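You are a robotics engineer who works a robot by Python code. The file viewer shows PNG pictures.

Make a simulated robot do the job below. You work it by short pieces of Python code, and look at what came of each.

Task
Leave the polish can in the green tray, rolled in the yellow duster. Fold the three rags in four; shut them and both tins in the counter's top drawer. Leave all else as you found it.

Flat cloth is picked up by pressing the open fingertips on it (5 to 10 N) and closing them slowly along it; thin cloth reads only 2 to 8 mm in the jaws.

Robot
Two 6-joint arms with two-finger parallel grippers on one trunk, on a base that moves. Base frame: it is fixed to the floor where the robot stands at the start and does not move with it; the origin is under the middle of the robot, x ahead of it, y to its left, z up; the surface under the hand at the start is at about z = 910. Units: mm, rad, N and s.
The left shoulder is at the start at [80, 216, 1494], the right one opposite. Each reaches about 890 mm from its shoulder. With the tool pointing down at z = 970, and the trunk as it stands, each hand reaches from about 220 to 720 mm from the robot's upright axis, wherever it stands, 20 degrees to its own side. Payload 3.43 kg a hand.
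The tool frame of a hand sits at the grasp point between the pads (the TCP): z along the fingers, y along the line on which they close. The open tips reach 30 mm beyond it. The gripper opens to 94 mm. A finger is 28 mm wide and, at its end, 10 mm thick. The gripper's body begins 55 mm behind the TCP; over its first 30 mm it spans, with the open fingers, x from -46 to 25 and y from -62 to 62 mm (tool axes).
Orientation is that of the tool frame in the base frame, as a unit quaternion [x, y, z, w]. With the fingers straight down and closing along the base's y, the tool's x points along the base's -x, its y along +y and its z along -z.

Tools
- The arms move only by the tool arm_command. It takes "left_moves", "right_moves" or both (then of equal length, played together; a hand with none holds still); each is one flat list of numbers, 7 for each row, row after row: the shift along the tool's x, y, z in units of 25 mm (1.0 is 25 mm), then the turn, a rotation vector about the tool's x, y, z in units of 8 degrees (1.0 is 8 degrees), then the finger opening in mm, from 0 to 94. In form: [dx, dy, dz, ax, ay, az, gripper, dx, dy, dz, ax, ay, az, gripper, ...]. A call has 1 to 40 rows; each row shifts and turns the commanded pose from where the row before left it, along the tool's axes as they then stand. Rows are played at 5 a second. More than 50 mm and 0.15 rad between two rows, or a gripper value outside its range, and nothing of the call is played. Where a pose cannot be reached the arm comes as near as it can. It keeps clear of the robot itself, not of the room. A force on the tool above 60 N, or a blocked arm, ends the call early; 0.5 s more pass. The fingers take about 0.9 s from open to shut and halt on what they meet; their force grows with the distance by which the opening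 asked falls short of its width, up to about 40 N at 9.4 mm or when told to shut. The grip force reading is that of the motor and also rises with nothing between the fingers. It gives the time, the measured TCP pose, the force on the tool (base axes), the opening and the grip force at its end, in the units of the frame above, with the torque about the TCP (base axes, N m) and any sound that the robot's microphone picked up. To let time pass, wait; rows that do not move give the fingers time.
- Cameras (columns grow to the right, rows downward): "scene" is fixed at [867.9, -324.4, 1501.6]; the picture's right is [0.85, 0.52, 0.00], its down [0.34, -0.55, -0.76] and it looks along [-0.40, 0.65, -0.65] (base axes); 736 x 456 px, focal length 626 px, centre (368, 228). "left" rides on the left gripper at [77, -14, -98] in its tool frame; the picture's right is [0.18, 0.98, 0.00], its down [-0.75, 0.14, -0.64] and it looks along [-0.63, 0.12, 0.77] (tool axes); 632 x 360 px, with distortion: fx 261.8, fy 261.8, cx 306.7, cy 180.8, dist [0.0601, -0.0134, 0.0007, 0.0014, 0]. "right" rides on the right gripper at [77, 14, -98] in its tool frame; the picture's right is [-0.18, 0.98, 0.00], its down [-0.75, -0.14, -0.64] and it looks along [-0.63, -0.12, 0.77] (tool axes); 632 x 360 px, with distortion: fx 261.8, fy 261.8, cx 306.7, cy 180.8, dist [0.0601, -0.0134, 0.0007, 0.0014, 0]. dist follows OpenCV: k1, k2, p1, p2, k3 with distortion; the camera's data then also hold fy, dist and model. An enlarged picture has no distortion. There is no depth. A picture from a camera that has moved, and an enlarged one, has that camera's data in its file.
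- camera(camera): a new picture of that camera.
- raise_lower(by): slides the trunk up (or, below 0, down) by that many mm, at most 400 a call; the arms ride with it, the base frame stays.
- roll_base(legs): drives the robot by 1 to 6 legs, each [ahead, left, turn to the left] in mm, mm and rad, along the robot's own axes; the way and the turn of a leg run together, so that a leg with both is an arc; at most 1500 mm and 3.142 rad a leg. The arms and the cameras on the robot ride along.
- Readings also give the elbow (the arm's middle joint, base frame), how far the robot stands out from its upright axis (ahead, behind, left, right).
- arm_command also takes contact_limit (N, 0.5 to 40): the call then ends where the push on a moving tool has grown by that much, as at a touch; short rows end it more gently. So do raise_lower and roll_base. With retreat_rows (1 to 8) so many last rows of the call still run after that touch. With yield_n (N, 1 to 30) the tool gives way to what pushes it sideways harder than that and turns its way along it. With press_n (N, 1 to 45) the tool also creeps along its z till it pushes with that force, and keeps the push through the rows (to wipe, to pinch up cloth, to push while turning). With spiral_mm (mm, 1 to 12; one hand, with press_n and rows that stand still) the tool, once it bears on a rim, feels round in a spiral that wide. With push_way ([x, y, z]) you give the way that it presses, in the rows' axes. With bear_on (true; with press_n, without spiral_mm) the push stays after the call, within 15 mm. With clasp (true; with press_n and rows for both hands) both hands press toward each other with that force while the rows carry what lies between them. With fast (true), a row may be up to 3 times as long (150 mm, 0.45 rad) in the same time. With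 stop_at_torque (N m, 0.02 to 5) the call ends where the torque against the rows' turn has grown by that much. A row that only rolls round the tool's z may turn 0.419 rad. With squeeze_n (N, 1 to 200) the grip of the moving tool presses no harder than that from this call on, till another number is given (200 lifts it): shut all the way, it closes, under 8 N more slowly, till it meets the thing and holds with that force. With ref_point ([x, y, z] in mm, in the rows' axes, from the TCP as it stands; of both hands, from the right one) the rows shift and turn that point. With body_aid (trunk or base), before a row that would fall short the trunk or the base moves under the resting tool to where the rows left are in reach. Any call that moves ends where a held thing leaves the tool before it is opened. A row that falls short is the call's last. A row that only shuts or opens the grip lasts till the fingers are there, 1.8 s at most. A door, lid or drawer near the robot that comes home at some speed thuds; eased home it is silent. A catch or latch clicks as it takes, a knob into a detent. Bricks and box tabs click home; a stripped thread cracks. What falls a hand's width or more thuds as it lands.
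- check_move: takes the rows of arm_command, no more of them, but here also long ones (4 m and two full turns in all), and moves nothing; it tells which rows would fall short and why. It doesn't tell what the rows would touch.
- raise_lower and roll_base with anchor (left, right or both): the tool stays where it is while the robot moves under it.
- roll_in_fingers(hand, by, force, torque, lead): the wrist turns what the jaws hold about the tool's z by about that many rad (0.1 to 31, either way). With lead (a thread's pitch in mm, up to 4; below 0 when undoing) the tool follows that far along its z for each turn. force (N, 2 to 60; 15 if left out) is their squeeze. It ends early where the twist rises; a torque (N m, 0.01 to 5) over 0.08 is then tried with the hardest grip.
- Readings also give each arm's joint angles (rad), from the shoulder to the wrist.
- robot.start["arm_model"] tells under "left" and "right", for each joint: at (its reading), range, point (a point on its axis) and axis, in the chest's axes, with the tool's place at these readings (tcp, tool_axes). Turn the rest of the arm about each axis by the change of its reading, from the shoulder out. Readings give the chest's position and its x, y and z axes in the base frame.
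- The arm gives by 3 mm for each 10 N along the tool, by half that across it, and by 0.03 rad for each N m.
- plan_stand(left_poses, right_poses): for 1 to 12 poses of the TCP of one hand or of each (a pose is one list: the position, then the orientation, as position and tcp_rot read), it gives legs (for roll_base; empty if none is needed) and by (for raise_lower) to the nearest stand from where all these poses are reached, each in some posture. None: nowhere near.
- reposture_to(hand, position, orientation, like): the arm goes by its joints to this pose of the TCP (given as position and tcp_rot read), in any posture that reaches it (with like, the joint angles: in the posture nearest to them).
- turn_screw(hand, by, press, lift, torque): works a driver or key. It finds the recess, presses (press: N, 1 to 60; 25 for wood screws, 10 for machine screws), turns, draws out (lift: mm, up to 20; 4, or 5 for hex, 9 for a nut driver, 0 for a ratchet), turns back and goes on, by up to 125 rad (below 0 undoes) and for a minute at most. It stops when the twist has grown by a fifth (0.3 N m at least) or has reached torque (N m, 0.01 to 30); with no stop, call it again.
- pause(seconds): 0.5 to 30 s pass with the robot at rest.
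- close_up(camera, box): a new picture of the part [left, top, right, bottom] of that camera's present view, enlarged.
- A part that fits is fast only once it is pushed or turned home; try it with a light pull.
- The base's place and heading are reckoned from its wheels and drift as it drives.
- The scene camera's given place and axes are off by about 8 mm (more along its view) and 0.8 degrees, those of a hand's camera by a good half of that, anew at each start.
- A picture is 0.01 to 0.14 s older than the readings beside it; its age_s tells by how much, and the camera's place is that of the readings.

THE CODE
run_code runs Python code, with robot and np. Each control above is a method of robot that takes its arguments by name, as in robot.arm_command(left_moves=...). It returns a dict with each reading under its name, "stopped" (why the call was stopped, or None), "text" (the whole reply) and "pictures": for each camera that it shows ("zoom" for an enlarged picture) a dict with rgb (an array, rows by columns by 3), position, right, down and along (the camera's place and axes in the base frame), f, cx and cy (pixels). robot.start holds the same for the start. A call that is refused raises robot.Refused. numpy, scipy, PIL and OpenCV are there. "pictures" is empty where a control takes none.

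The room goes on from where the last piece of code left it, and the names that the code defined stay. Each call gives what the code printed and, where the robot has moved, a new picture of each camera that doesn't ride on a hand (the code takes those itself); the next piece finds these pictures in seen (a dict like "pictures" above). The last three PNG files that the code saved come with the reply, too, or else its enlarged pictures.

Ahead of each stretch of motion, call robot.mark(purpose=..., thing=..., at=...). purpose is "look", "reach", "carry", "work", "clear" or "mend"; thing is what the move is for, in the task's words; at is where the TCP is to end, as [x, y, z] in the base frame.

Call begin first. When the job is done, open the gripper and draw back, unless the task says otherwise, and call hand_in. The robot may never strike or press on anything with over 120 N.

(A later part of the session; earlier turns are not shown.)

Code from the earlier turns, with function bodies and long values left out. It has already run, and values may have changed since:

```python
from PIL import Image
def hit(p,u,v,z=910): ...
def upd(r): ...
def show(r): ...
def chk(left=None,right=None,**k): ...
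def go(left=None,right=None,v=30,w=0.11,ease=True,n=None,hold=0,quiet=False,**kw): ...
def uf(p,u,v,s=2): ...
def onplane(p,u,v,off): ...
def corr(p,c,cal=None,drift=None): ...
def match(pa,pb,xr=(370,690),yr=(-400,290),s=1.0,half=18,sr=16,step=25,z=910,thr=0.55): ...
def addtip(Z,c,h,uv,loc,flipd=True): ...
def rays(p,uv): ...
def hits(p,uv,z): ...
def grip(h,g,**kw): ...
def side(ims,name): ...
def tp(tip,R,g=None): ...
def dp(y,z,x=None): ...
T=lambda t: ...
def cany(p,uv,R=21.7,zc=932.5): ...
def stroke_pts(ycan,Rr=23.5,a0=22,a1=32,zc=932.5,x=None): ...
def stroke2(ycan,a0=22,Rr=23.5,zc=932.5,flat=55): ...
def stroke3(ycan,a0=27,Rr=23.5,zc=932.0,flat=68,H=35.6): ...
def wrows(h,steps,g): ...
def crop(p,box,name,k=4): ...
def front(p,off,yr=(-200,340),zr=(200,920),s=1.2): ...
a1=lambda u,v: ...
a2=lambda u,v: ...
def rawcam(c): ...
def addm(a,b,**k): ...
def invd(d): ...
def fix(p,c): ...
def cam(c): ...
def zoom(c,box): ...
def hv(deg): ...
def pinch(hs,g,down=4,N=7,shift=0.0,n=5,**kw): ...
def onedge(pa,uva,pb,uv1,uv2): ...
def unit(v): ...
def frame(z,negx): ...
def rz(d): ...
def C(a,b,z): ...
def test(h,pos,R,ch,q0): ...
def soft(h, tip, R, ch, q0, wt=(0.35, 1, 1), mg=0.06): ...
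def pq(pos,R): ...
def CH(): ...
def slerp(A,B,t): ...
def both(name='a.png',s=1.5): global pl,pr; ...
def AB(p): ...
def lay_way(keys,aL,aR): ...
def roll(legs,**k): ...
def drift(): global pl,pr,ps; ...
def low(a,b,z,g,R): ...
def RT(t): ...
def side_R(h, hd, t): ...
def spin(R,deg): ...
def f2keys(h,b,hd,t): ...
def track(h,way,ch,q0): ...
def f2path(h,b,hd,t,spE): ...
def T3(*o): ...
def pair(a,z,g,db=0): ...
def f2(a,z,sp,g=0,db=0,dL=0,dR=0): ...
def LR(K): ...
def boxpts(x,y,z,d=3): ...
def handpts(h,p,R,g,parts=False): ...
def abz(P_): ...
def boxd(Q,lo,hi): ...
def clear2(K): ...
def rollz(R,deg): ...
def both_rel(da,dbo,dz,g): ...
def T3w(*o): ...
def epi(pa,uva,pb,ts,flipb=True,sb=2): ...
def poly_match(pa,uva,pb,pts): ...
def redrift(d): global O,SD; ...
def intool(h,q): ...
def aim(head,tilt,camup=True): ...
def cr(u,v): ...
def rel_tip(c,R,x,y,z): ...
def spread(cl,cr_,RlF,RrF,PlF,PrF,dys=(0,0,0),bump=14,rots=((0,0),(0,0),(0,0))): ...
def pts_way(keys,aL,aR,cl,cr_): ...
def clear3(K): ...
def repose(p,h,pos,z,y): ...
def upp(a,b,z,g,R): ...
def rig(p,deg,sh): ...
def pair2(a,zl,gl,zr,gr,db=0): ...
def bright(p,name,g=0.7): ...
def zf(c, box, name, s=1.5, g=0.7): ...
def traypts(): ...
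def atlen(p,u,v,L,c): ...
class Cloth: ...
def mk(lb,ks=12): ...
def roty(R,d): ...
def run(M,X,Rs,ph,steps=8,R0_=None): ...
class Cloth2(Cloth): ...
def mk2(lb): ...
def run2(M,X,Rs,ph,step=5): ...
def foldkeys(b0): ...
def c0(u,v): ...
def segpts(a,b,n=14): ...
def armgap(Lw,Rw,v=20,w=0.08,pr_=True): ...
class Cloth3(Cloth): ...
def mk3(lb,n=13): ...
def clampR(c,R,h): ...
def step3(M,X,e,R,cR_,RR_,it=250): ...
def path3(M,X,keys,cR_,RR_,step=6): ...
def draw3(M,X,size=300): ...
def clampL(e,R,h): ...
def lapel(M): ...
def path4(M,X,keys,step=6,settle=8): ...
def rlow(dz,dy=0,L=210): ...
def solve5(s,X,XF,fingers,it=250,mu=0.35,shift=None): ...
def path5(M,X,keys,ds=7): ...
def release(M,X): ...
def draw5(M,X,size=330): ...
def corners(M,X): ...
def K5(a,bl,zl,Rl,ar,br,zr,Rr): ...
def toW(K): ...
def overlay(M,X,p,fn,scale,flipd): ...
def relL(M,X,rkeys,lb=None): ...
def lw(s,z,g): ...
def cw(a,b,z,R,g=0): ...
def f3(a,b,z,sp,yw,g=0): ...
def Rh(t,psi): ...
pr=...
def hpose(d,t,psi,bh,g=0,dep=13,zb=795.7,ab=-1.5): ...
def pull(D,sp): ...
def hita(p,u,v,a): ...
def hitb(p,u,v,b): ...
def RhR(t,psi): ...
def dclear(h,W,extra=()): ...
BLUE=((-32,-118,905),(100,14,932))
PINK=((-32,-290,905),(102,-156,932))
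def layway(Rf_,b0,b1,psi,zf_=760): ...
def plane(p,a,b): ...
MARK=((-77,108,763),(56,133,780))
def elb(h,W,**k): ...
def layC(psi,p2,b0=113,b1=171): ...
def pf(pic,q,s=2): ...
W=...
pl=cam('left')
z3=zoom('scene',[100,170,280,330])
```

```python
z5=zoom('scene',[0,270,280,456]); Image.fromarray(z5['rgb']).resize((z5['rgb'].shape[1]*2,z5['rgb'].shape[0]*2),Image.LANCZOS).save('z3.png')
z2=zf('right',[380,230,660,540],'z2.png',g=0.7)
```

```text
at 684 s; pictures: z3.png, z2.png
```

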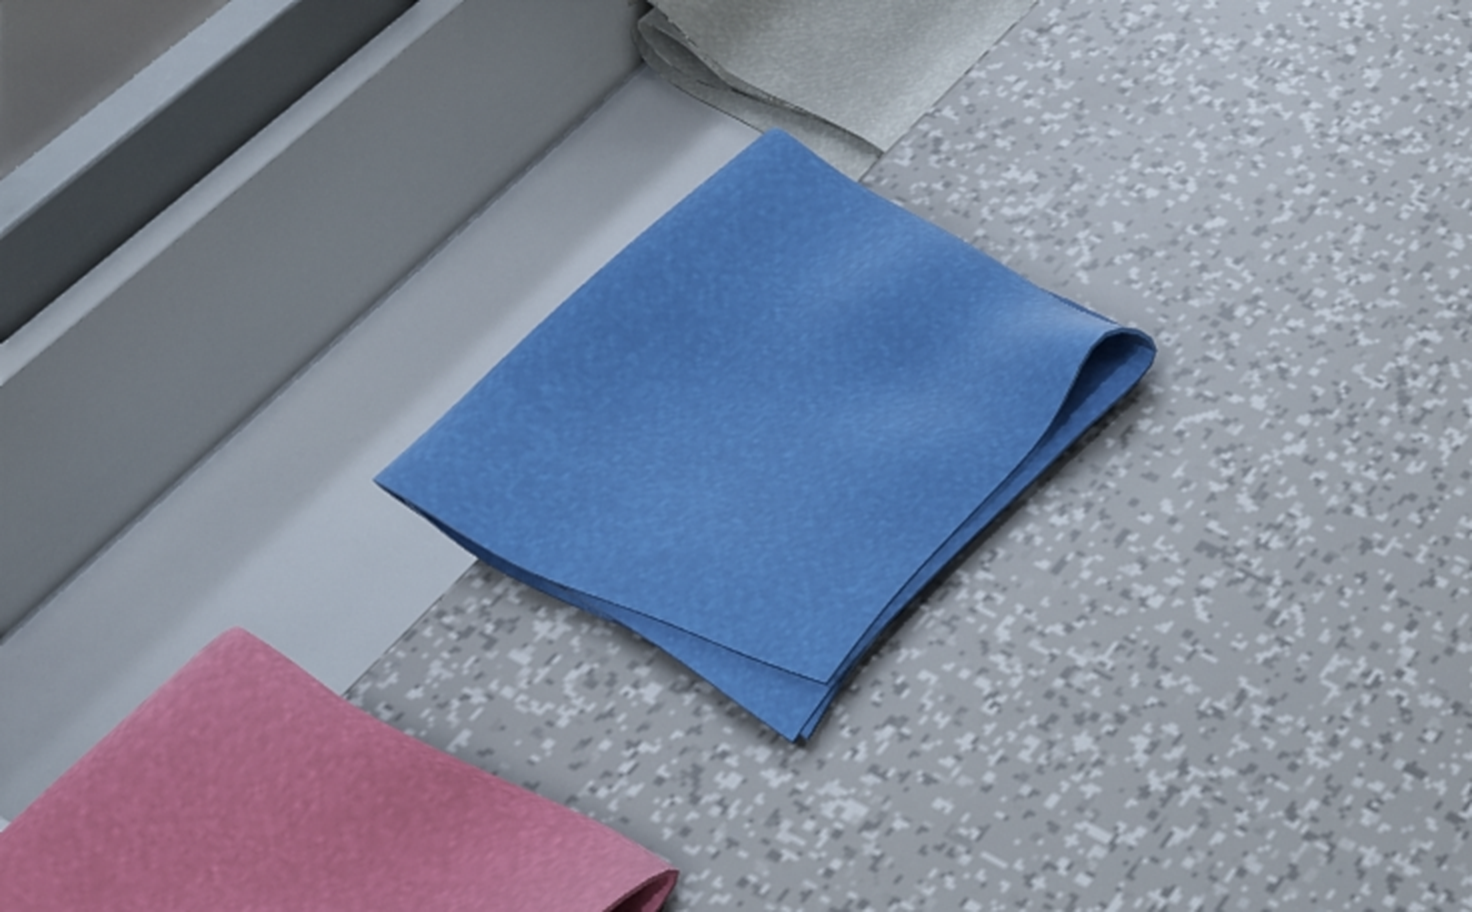

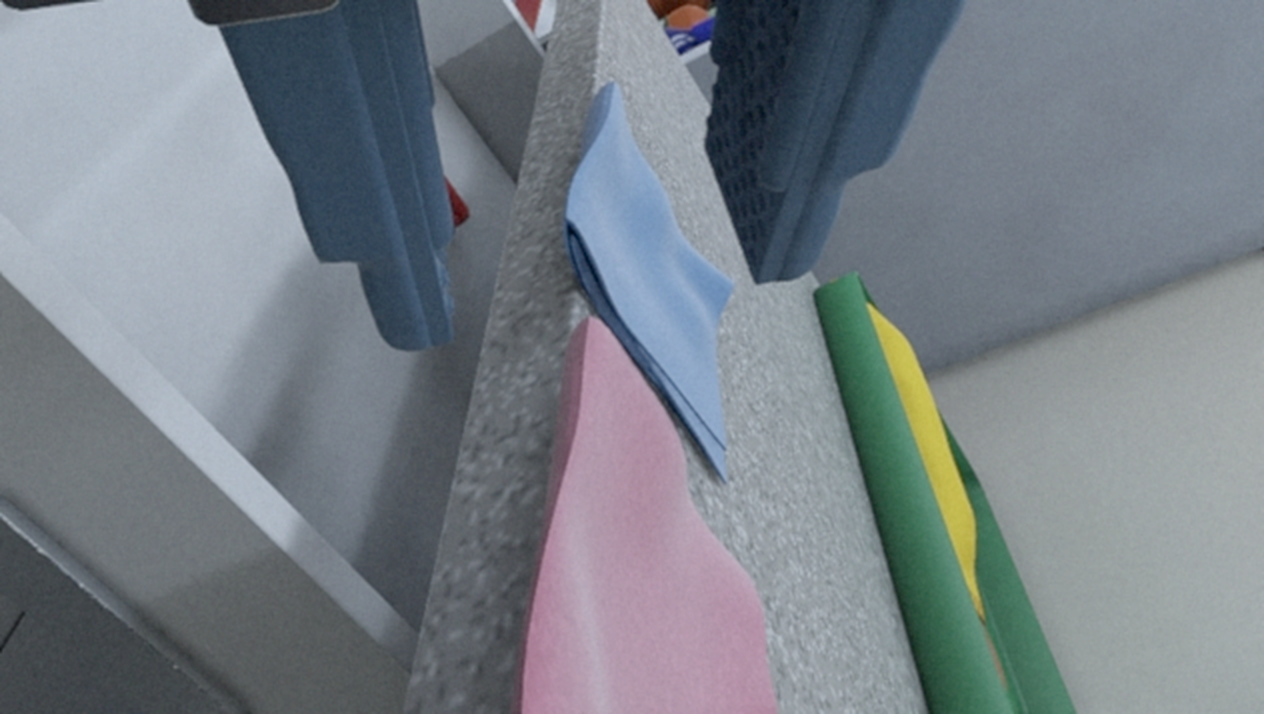

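```python
print('blue R',T3((z5,375/2,480/2),uf(z2,568,220)),'blue L',T3((z5,772/2,130/2),uf(z2,610,84)),'pink L',T3((z5,232/2,630/2),uf(z2,592,318)))
print('blue far R',T3((z5,797/2,741/2),uf(z2,726,481)),'far L',T3((z5,1135/2,332/2),uf(z2,732,286)))
GREYD=((-217,100,763),(-96,238,790))
def layD(Rf_,psi,b0,b1):
    return [tp(C(-22,b0,938),Rf_(55,psi),0),tp(C(-52,b0+0.15*(b1-b0),978),Rf_(45,psi),0),tp(C(-78,b0+0.55*(b1-b0),980),Rf_(36,psi),0),tp(C(-72,b0+0.92*(b1-b0),935),Rf_(32,psi),0),tp(C(-52,b1,880),Rf_(32,psi),0),
            tp(C(-56,b1,856),Rf_(32,psi),0),tp(C(-82,b1,838),Rf_(30,psi),0),tp(C(-112,b1,805),Rf_(24,psi),0),tp(C(-145,b1,784),Rf_(10,psi),0)]
PS=16
Lw=[tp(C(-120,40,925),Rh(40,20),44),low(-60,-48,899,50,Rh(58,PS))]
Rw=[tp(C(-72,-238,950),RhR(60,24),48),low(-60,-222,899,50,RhR(60,PS))]
Lg=[low(-12,-52,897,50,Rh(60,PS)),low(-9.5,-52,913,0,Rh(62,PS))]
Rg=[low(-12,-222,897,50,RhR(60,PS)),low(-9.5,-222,913,0,RhR(62,PS))]
LL=layD(Rh,PS,-52,28); RL=layD(RhR,PS,-222,-120)
r=chk(left=Lw+Lg+LL,right=Rw+Rg+RL,v=28,w=0.1)
armgap(Lw+Lg+LL,Rw+Rg+RL,v=28,w=0.1)
dclear('left',Lw+LL,[BLUE,GREYD]); dclear('right',Rw+RL,[PINK])
```

```text
blue R ([-27.6, -115.1, 920.2], [0.1, 0.1]) blue L ([-17.0, 7.9, 926.0], [0.2, 0.2]) pink L ([-19.2, -160.8, 926.8], [0.3, 0.3])
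blue far R ([98.9, -118.0, 911.8], [1.1, 1.1]) far L ([103.1, -0.2, 924.1], [0.7, 0.7])
28 rows: every row is in reach
gap [358, 352, 339, 323, 305, 285, 263, 232, 199, 174, 165, 164, 164, 164, 163, 161, 156, 151, 147, 144, 143, 143, 143, 143, 143, 143, 143, 143, 143]
left [-120.   40.  925.] {'panel': 76, 'front': 95, 'Lw': 199, 'Rw': 202, 'floor': 138, 'slab': 98, 'rail': 148} [63, 127]
left [-46. -48. 921.] {'panel': 82, 'front': 100, 'Lw': 254, 'Rw': 121, 'floor': 126, 'slab': 42, 'rail': 97} [8, 172]
left [-22. -52. 938.] {'panel': 116, 'front': 134, 'Lw': 271, 'Rw': 133, 'floor': 165, 'slab': 30, 'rail': 84} [0, 209]
left [-52. -40. 978.] {'panel': 146, 'front': 166, 'Lw': 299, 'Rw': 185, 'floor': 205, 'slab': 81, 'rail': 135} [44, 226]
left [-78.  -8. 980.] {'panel': 150, 'front': 175, 'Lw': 273, 'Rw': 217, 'floor': 208, 'slab': 99, 'rail': 154} [62, 210]
left [-72.  22. 935.] {'panel': 119, 'front': 140, 'Lw': 225, 'Rw': 207, 'floor': 163, 'slab': 67, 'rail': 119} [30, 158]
left [-52.  28. 880.] {'panel': 96, 'front': 104, 'Lw': 201, 'Rw': 178, 'floor': 108, 'slab': 41, 'rail': 79} [15, 111]
left [-56.  28. 856.] {'panel': 80, 'front': 85, 'Lw': 187, 'Rw': 166, 'floor': 84, 'slab': 47, 'rail': 82} [23, 92]
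left [-82.  28. 838.] {'panel': 52, 'front': 57, 'Lw': 178, 'Rw': 160, 'floor': 67, 'slab': 70, 'rail': 108} [34, 75]
left [-112.   28.  805.] {'panel': 21, 'front': 21, 'Lw': 165, 'Rw': 152, 'floor': 34, 'slab': 86, 'rail': 126} [54, 60]
left [-145.   28.  784.] {'panel': 7, 'front': 12, 'Lw': 164, 'Rw': 150, 'floor': 15, 'slab': 97, 'rail': 134} [70, 59]
right [ -72. -238.  950.] {'panel': 91, 'front': 119, 'Lw': 472, 'Rw': 90, 'floor': 161, 'slab': 80, 'rail': 130} [43]
right [ -47. -222.  921.] {'panel': 77, 'front': 99, 'Lw': 450, 'Rw': 57, 'floor': 129, 'slab': 44, 'rail': 97} [9]
right [ -22. -222.  938.] {'panel': 116, 'front': 135, 'Lw': 457, 'Rw': 96, 'floor': 167, 'slab': 30, 'rail': 84} [0]
right [ -52. -207.  978.] {'panel': 147, 'front': 170, 'Lw': 453, 'Rw': 134, 'floor': 206, 'slab': 81, 'rail': 135} [44]
right [ -78. -166.  980.] {'panel': 150, 'front': 175, 'Lw': 416, 'Rw': 137, 'floor': 208, 'slab': 99, 'rail': 154} [62]
right [ -72. -128.  935.] {'panel': 119, 'front': 140, 'Lw': 366, 'Rw': 104, 'floor': 163, 'slab': 67, 'rail': 119} [33]
right [ -52. -120.  880.] {'panel': 96, 'front': 104, 'Lw': 347, 'Rw': 69, 'floor': 108, 'slab': 41, 'rail': 79} [22]
right [ -56. -120.  856.] {'panel': 80, 'front': 85, 'Lw': 345, 'Rw': 57, 'floor': 84, 'slab': 47, 'rail': 82} [23]
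right [ -82. -120.  838.] {'panel': 52, 'front': 57, 'Lw': 345, 'Rw': 44, 'floor': 67, 'slab': 70, 'rail': 108} [34]
right [-112. -120.  805.] {'panel': 21, 'front': 21, 'Lw': 342, 'Rw': 28, 'floor': 34, 'slab': 86, 'rail': 126} [54]
right [-145. -120.  784.] {'panel': 7, 'front': 12, 'Lw': 340, 'Rw': 27, 'floor': 15, 'slab': 97, 'rail': 134} [70]
at 684 s; pictures: scene
```

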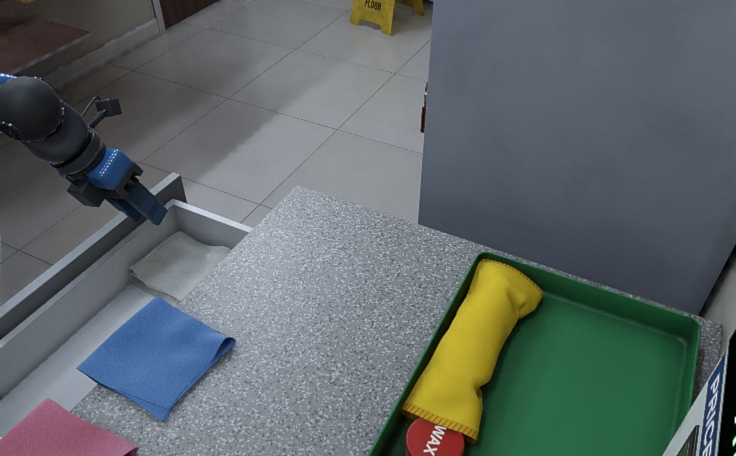

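```python
Lw=[tp(C(-120,40,925),Rh(40,20),44),low(-62,-46,896,50,Rh(57,PS)),low(-13,-52,896,48,Rh(60,PS))]
Rw=[tp(C(-76,-238,950),RhR(60,24),48),low(-62,-222,897,50,RhR(60,PS)),low(-13,-222,896,50,RhR(60,PS))]
r=chk(left=Lw,right=Rw,v=24,w=0.1)
robot.mark(purpose='reach',thing='folded blue and pink rags',at=[float(x) for x in Lw[-1][0]])
r=go(left=Lw,right=Rw,v=22,w=0.09)
z1=zf('left',[300,170,640,540],'z1.png',g=0.9)
z2=zf('right',[300,170,660,540],'z2.png',g=0.7)
z5=zoom('scene',[0,270,280,456]); Image.fromarray(z5['rgb']).resize((z5['rgb'].shape[1]*2,z5['rgb'].shape[0]*2),Image.LANCZOS).save('z3.png')
```

```text
13 rows: every row is in reach
left miss [-0.1  0.2 -0.1] ang 0.2
right miss [-0.2 -1.1 -0.5] ang 0.2
t 686.8 stopped: None chest [-124.4, -233.7, 1504.7]
  left [351.7, -58.1, 931.5] z [0.81, 0.33, -0.48] y [0.5, 0.03, 0.86] F [0.9, 2.1, 1.2] open 49.3 gf 0.2
  right [363.7, -228.9, 932.0] z [0.81, 0.33, -0.48] y [-0.5, -0.03, -0.86] F [2.9, -1.5, -1.0] open 48.5 gf 0.0
   left joints allow a turn about the tool's z of [2.618, -3.316]
   right joints allow a turn about the tool's z of [3.84, -2.094]
   stops so far 2
at 687 s; pictures: scene, z1.png, z2.png, z3.png
```

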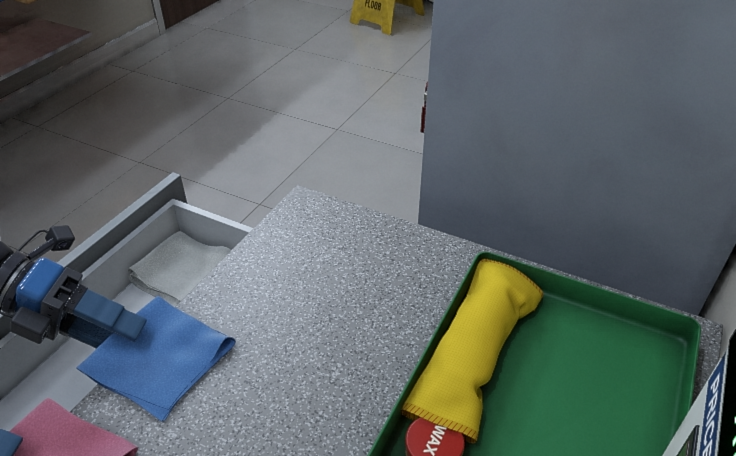

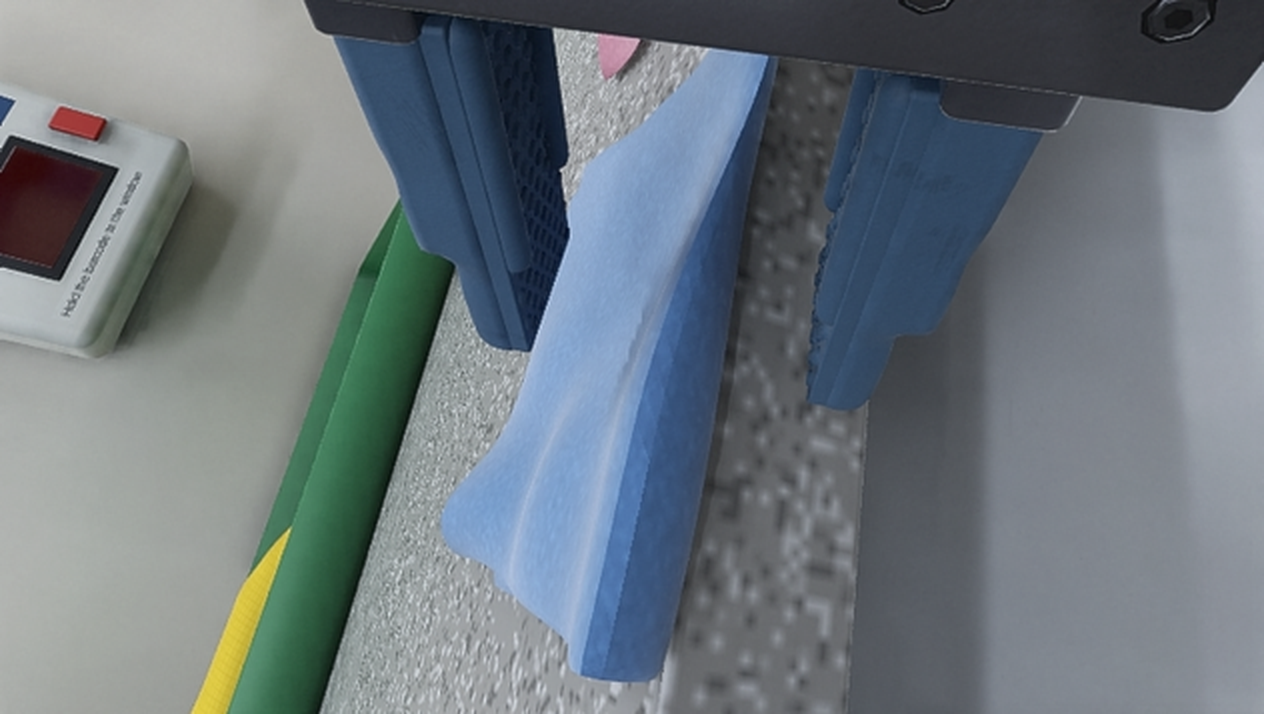

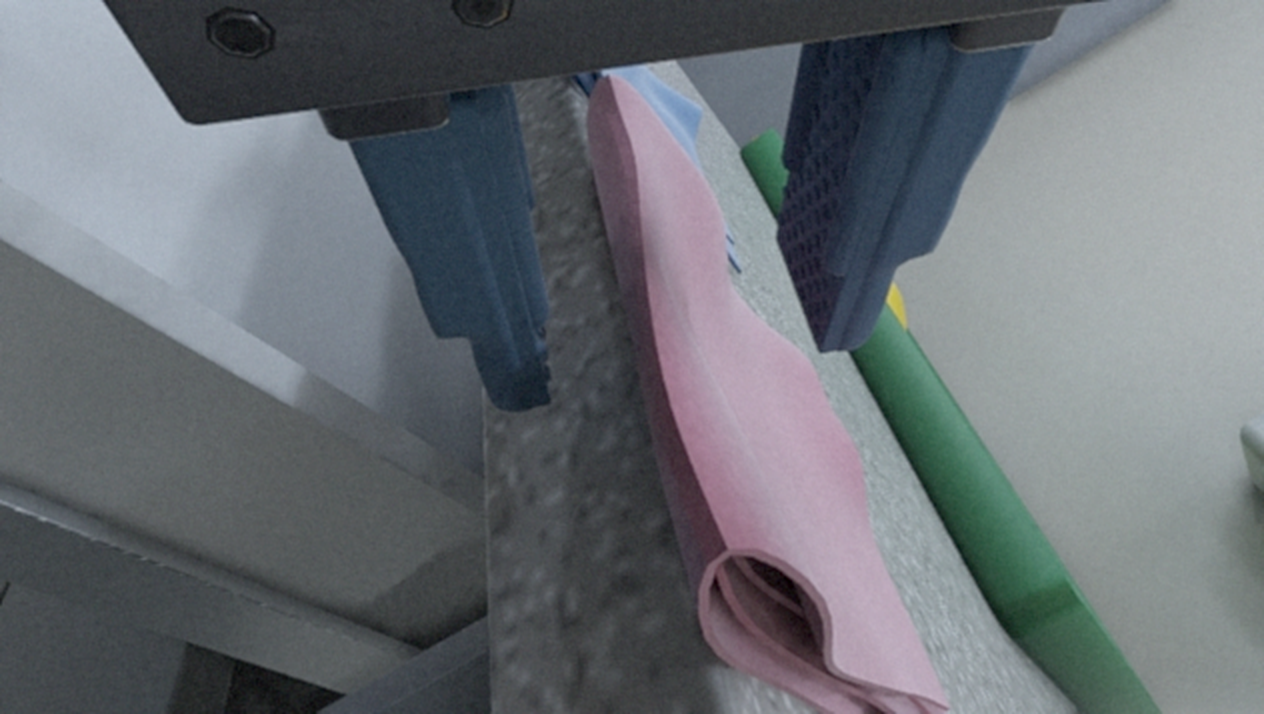

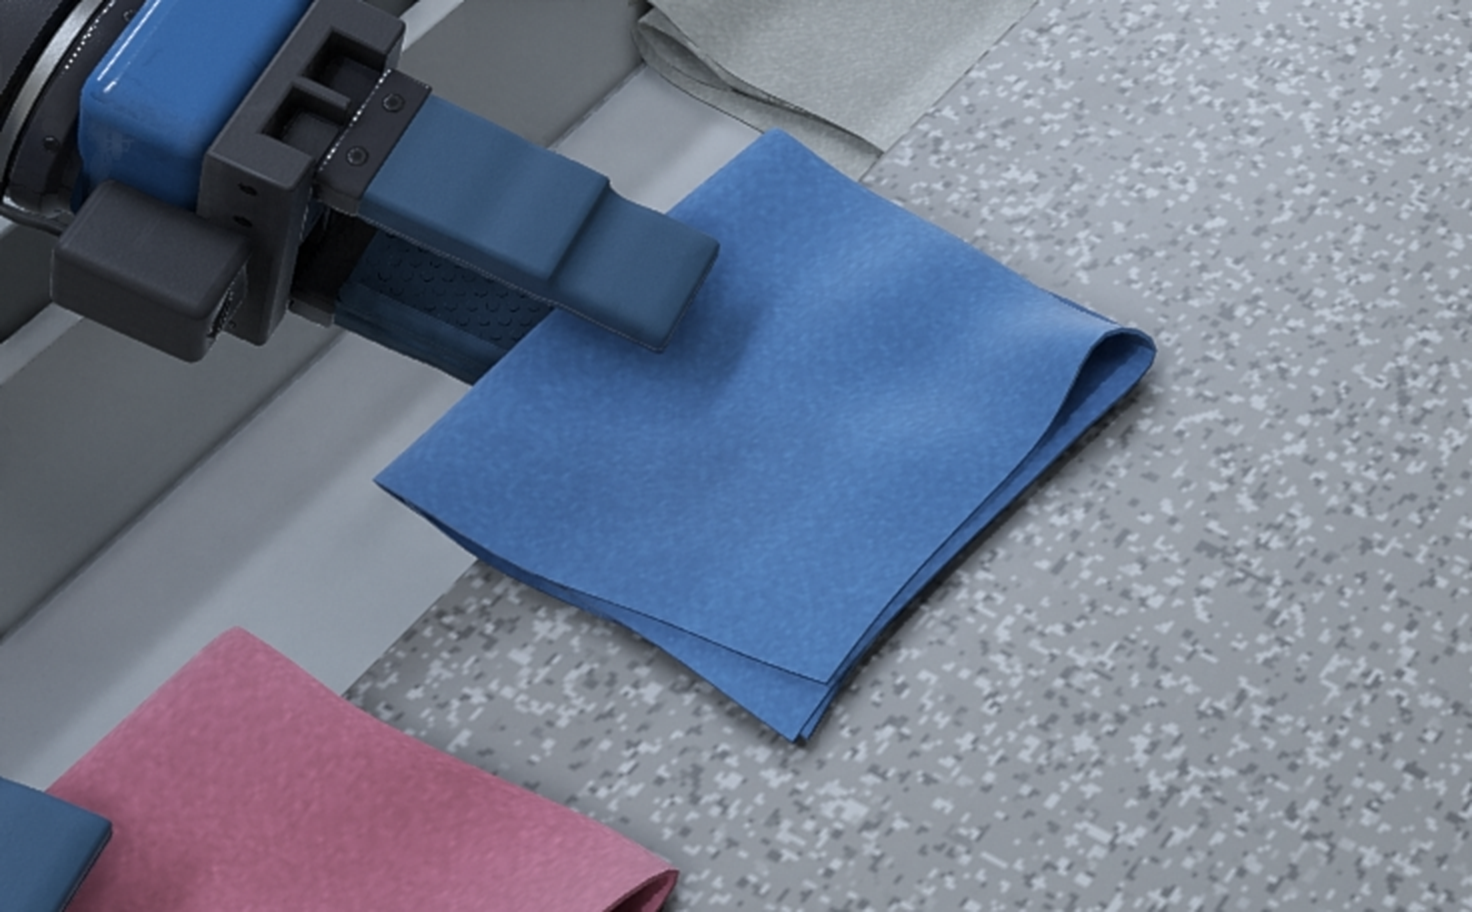

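```python
print('L lower edge',AB(hit(*uf(z1,866,420),870)),AB(hit(*uf(z1,848,700),870)))
print('R lower edge',AB(hit(*uf(z2,484,420),870)),AB(hit(*uf(z2,491,700),870)))
print('blue nose L',T3((z5,772/2,130/2),uf(z1,582,675)),'pink nose L',T3((z5,232/2,630/2),uf(z2,610,77)))
for z in (920,925,930): print(z,'pink nose R',AB(hit(*uf(z2,732,551),z)),'mid',AB(hit(*uf(z2,660,350),z)))
print('pink mid nose, scene',AB(hit(z5,50/2,792/2,922)),AB(hit(z5,140/2,706/2,924)))
print('blue mid nose, scene',AB(hit(z5,550/2,312/2,922)),AB(hit(z5,668/2,215/2,924)))
```

```text
L lower edge [ -0.5 -42.1 870. ] [ -1.5   8.3 870. ]
R lower edge [  -0.9 -220.3  870. ] [  -0.5 -274.2  870. ]
blue nose L ([-14.7, 6.6, 928.7], [0.4, 0.4]) pink nose L ([-19.5, -160.7, 926.7], [0.4, 0.4])
920 pink nose R [ -13.9 -279.8  920. ] mid [ -19.  -248.3  920. ]
925 pink nose R [ -26.9 -287.5  925. ] mid [ -31.3 -260.6  925. ]
930 pink nose R [ -40.  -295.1  930. ] mid [ -43.6 -273.   930. ]
pink mid nose, scene [ -24.9 -205.2  922. ] [ -23.5 -182.7  924. ]
blue mid nose, scene [-26.7 -60.6 922. ] [-21.7 -25.  924. ]
at 687 s; pictures: none, as the robot has not moved
```

```python
Lg=[low(-9.5,-52,902,20,Rh(61,PS)),low(-8.5,-52,914,0,Rh(62,PS))]
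Rg=[low(-9.5,-222,902,21,RhR(61,PS)),low(-8.5,-222,914,0,RhR(62,PS))]
robot.mark(purpose='reach',thing='folded blue and pink rags',at=[float(x) for x in Lg[-1][0]])
r=go(left=Lg,right=Rg,n=7,ease=False,hold=2)
z1=zf('left',[300,170,640,540],'z1.png',g=0.9)
z2=zf('right',[300,170,660,540],'z2.png',g=0.7)
z5=zoom('scene',[0,270,280,456]); Image.fromarray(z5['rgb']).resize((z5['rgb'].shape[1]*2,z5['rgb'].shape[0]*2),Image.LANCZOS).save('z3.png')
```

```text
left miss [-0.1 -0.3  0.3] ang 0.4
right miss [0.2 0.9 1.8] ang 0.1
t 688.8 stopped: None chest [-124.7, -233.8, 1504.6]
  left [343.7, -59.1, 928.3] z [0.83, 0.33, -0.45] y [0.46, 0.03, 0.89] F [1.0, 2.9, 3.4] open 7.1 gf 8.7
  right [355.6, -227.5, 929.8] z [0.83, 0.33, -0.45] y [-0.47, -0.03, -0.88] F [3.0, -3.3, -0.2] open 6.1 gf 40.4
   left_mean force [2.05, 2.55, 3.01]
   right_mean force [2.77, -2.63, 0.18]
   left joints allow a turn about the tool's z of [2.793, -3.142]
   right joints allow a turn about the tool's z of [3.665, -2.443]
   stops so far 2
at 689 s; pictures: scene, z1.png, z2.png, z3.png
```

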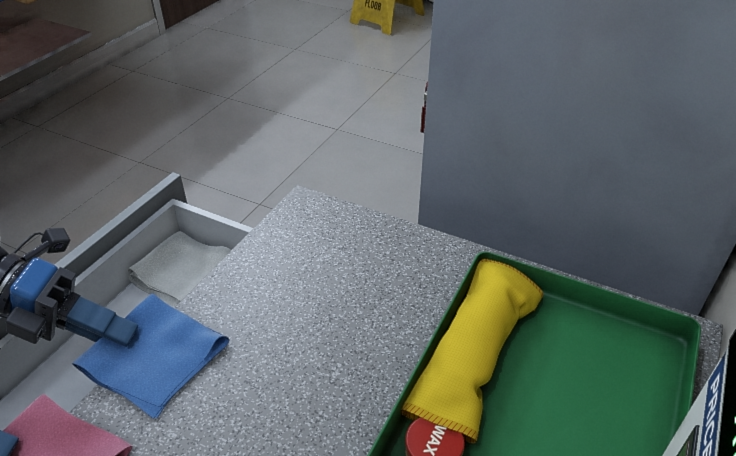

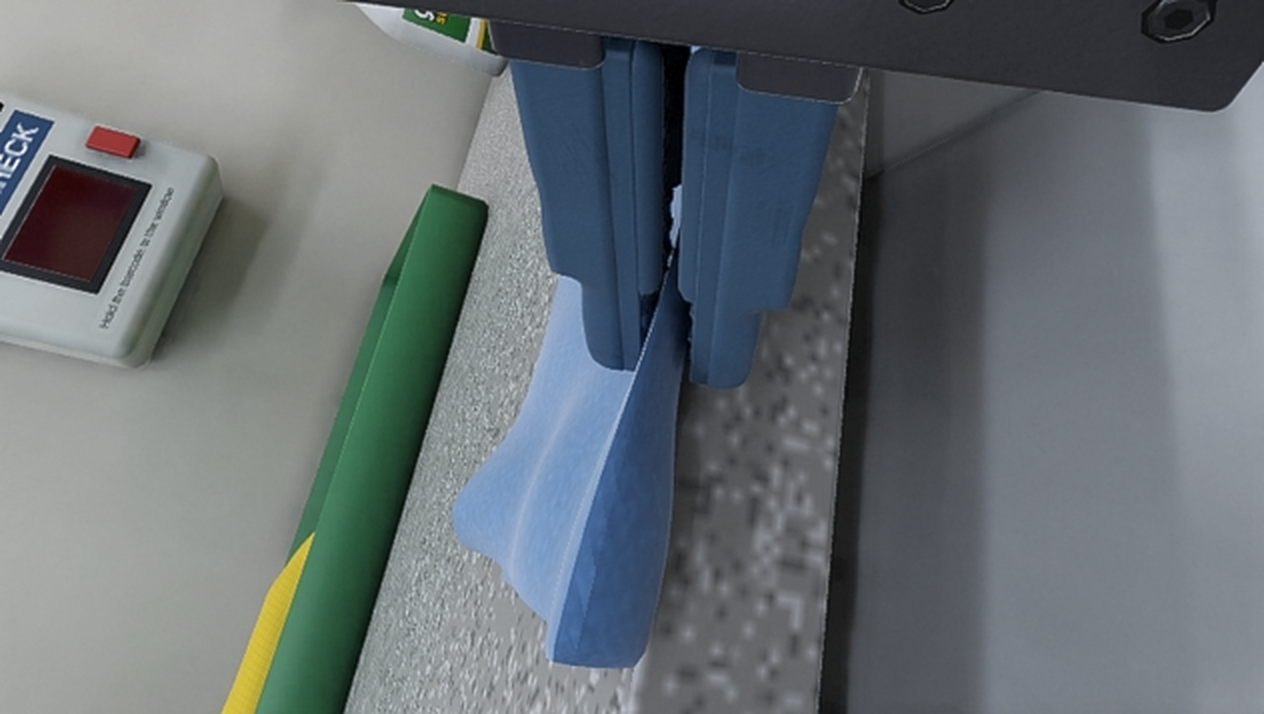

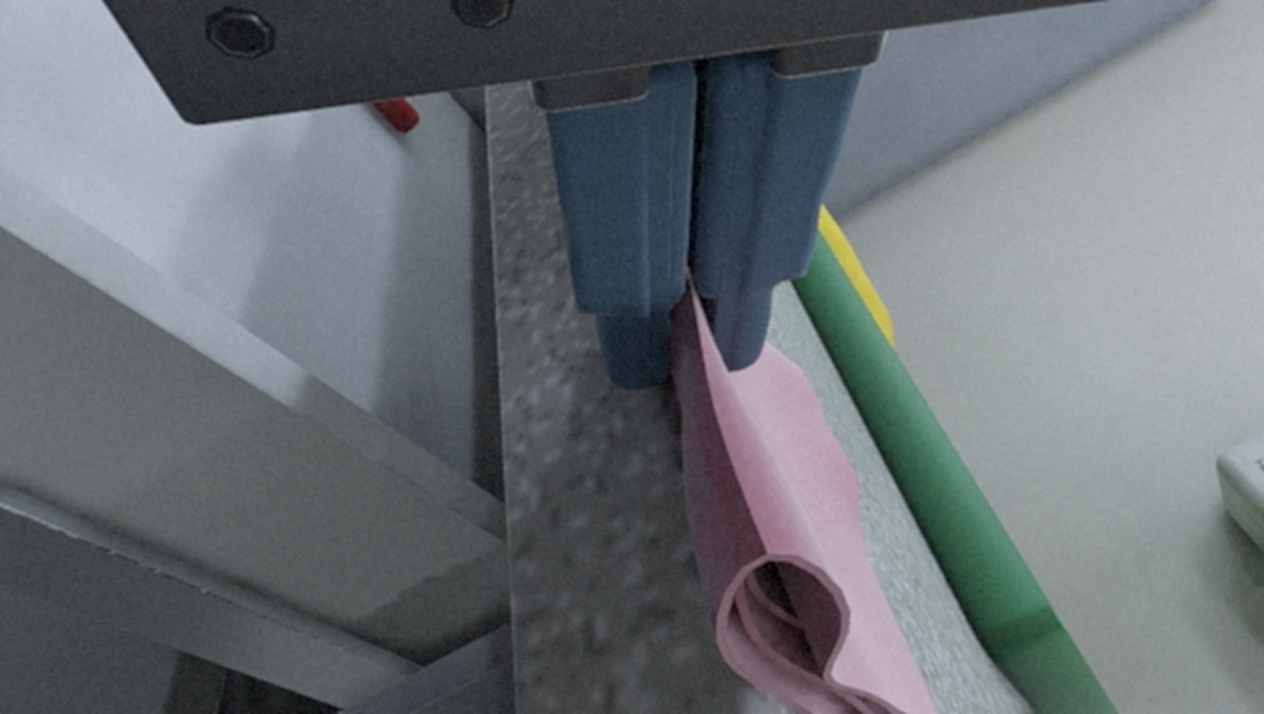

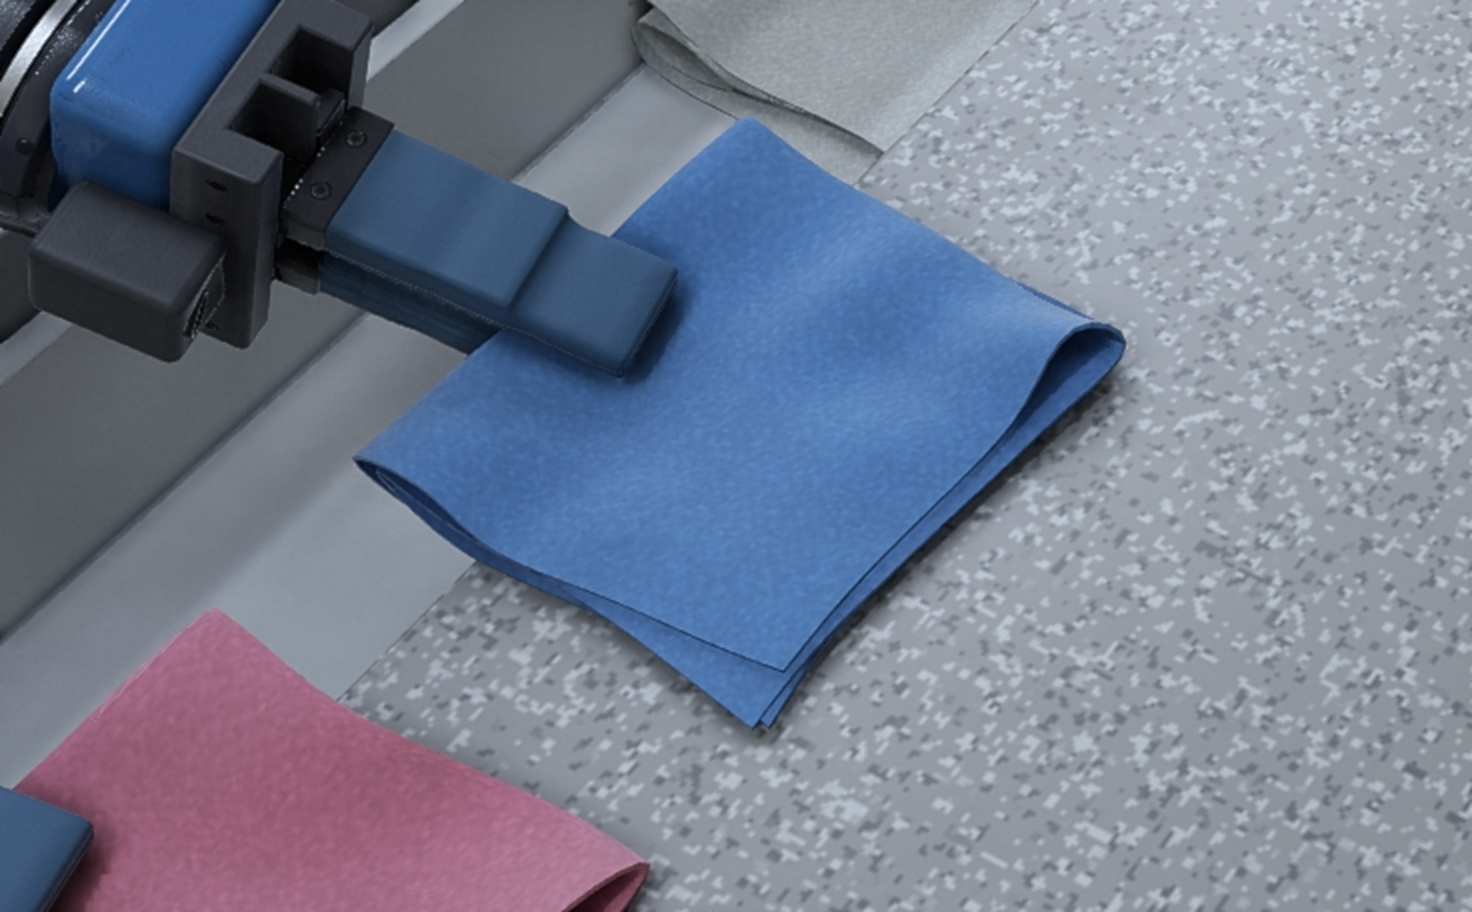

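```python
r=upd(robot.pause(seconds=0.5)); show(r)
```

```text
t 689.3 stopped: None chest [-124.7, -233.7, 1504.7]
  left [343.7, -59.1, 928.3] z [0.83, 0.33, -0.45] y [0.46, 0.03, 0.89] F [1.2, 2.7, 3.3] open 7.1 gf 8.3
  right [355.6, -227.6, 929.6] z [0.83, 0.33, -0.45] y [-0.47, -0.03, -0.88] F [3.1, -3.2, 0.0] open 6.1 gf 40.4
   left_mean force [1.16, 2.75, 3.42]
   right_mean force [3.1, -3.3, -0.04]
   stops so far 2
at 689 s; pictures: scene
```

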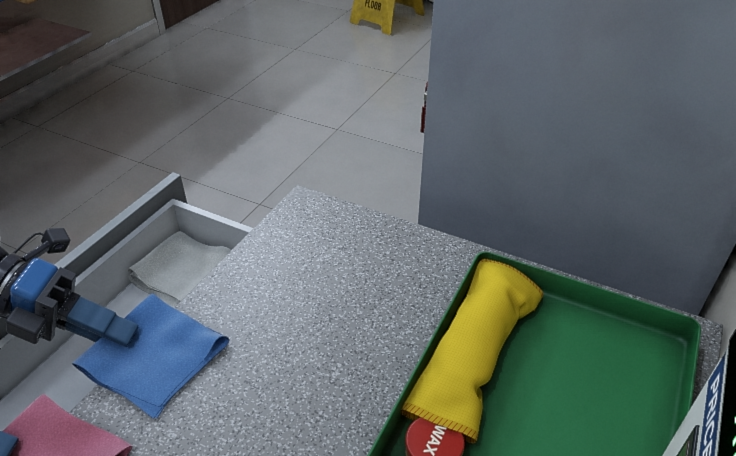

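```python
r=grip('left',0)
```

```text
t 689.5 stopped: None chest [-124.7, -233.7, 1504.7]
  left [343.7, -59.1, 928.3] z [0.83, 0.33, -0.45] y [0.46, 0.03, 0.89] F [1.1, 2.8, 3.4] open 7.1 gf 8.0
  right [355.6, -227.6, 929.6] z [0.83, 0.33, -0.45] y [-0.47, -0.03, -0.88] F [3.1, -3.3, 0.0] open 6.1 gf 39.7
   left_mean force [1.22, 2.78, 3.37]
   right_mean force [3.14, -3.26, 0.02]
   left joints allow a turn about the tool's z of [2.793, -3.142]
   stops so far 2
at 690 s; pictures: scene
```

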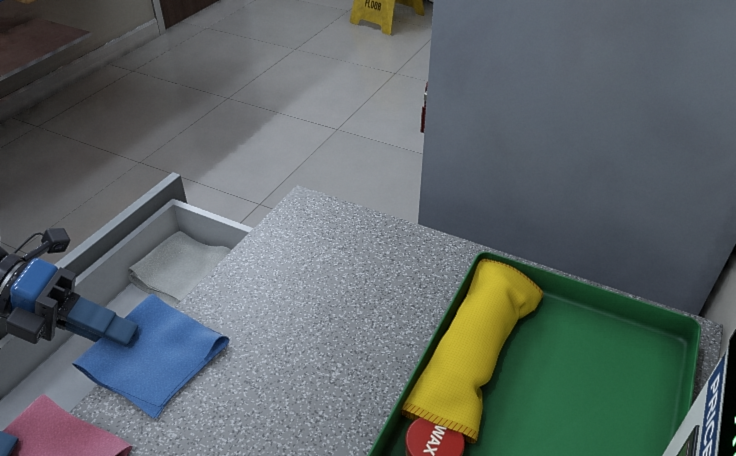

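```python
LL=layD(Rh,PS+2,-52,28); RL=layD(RhR,PS+2,-222,-120)
r=chk(left=LL[:5],right=RL[:5],v=18,w=0.08)
robot.mark(purpose='carry',thing='folded blue and pink rags',at=[float(x) for x in LL[-1][0]])
r=go(left=LL[:5],right=RL[:5],v=18,w=0.08)
both('a.png')
z5=zoom('scene',[0,220,280,456]); Image.fromarray(z5['rgb']).resize((z5['rgb'].shape[1]*2,z5['rgb'].shape[0]*2),Image.LANCZOS).save('z3.png')
```

```text
16 rows: every row is in reach
left miss [ 0.1 -0.2 -0.6] ang 0.3
right miss [-0.6 -0.2 -1. ] ang 0.2
t 693.2 stopped: None chest [-124.0, -233.7, 1504.7]
  left [305.2, 17.5, 903.6] z [0.48, 0.34, -0.81] y [0.85, 0.06, 0.53] F [-0.6, 1.3, 0.7] open 6.8 gf 6.9
  right [314.6, -130.1, 903.2] z [0.48, 0.34, -0.81] y [-0.84, -0.06, -0.53] F [2.7, -1.8, -0.4] open 6.1 gf 39.9
   left joints allow a turn about the tool's z of [1.92, -4.014]
   right joints allow a turn about the tool's z of [2.618, -2.094]
   stops so far 2
at 694 s; pictures: scene, a.png, z3.png
```

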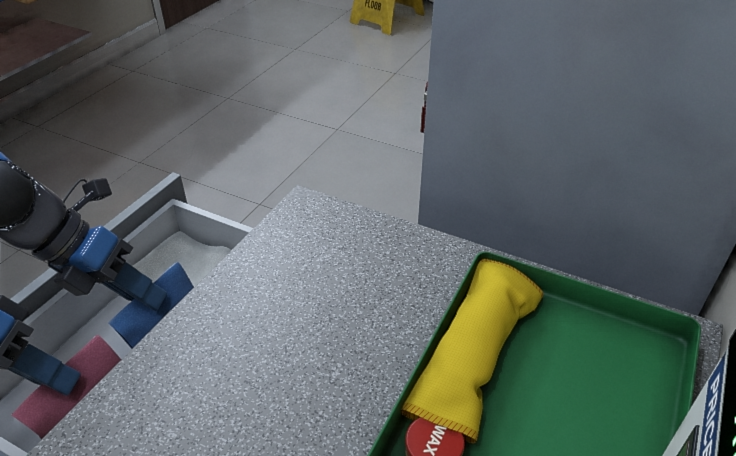

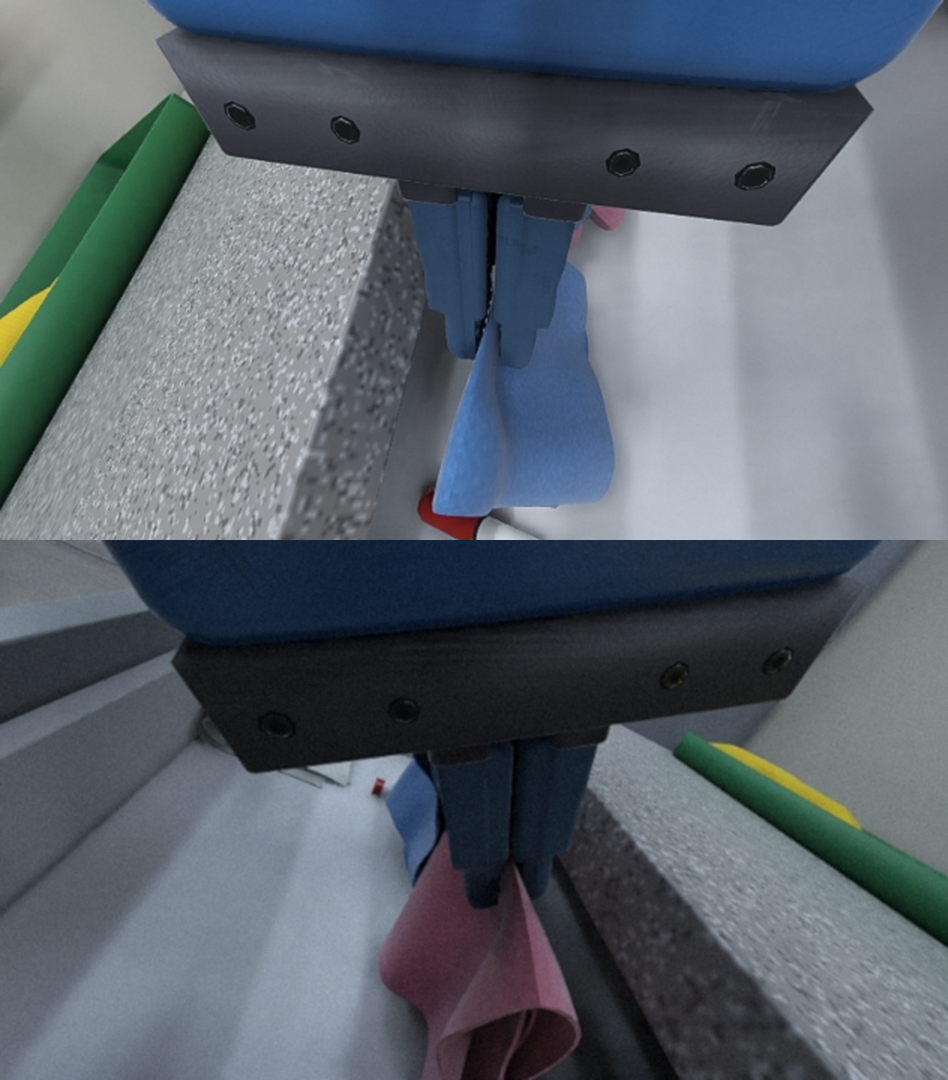

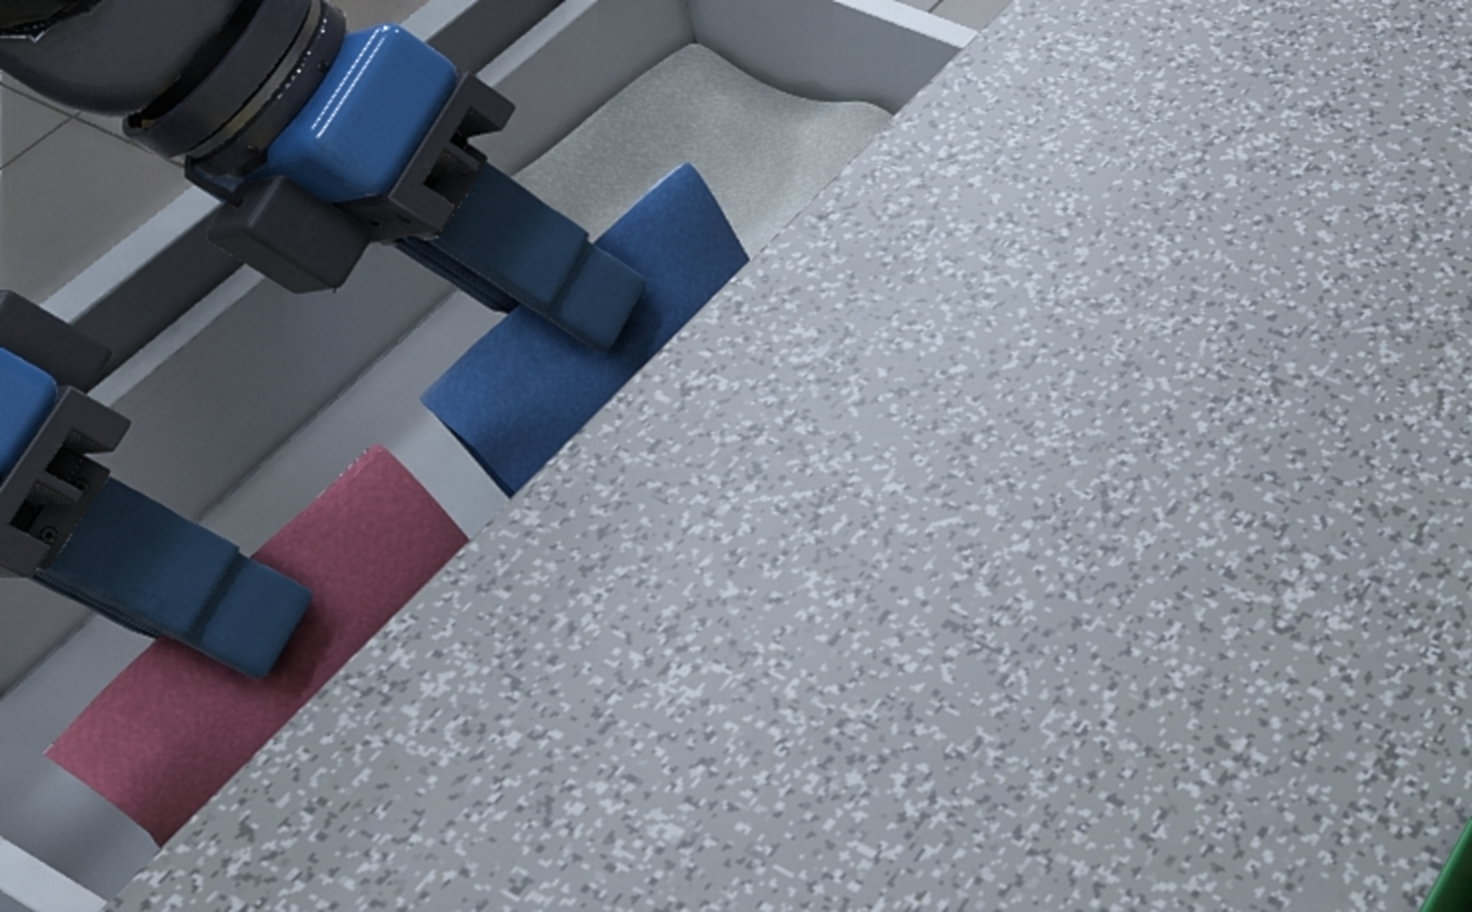

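```python
for z in (778,790,800):
    print(z,'blue low L',AB(hit(*uf(pl,606,497,1.5),z)),'blue low R',AB(hit(*uf(pl,572,265,1.5),z)),'pink low L (left cam)',AB(hit(*uf(pl,612,228,1.5),z)),'pink low (right cam)',AB(hit(*uf(pr,382,430,1.5),z)))
print('pink low L',T3(uf(pl,612,228,1.5),uf(pr,384,425,1.5)))
print('blue low L',T3(uf(pl,608,495,1.5),uf(pr,386,260,1.5)))
print('blue low R',T3(uf(pl,572,265,1.5),uf(pr,414,343,1.5)))
z1=zf('left',[400,180,680,540],'z1.png',g=0.8)
z2=zf('right',[160,160,620,540],'z2.png',g=0.55)
```

```text
778 blue low L [-62.8  82.3 778. ] blue low R [-31.  -45.3 778. ] pink low L (left cam) [-55.8 -69.4 778. ] pink low (right cam) [-63.2 -91.8 778. ]
790 blue low L [-67.   81.1 790. ] blue low R [-36.9 -39.5 790. ] pink low L (left cam) [-60.3 -62.4 790. ] pink low (right cam) [ -67.3 -101.4  790. ]
800 blue low L [-70.4  80.1 800. ] blue low R [-41.8 -34.7 800. ] pink low L (left cam) [-64.1 -56.5 800. ] pink low (right cam) [ -70.7 -109.3  800. ]
pink low L ([-54.2, -76.7, 764.6], [3.3, 3.3])
blue low L ([-66.5, 80.9, 780.1], [1.9, 1.9])
blue low R ([-45.6, -35.9, 795.4], [5.4, 5.4])
at 694 s; pictures: z1.png, z2.png
```

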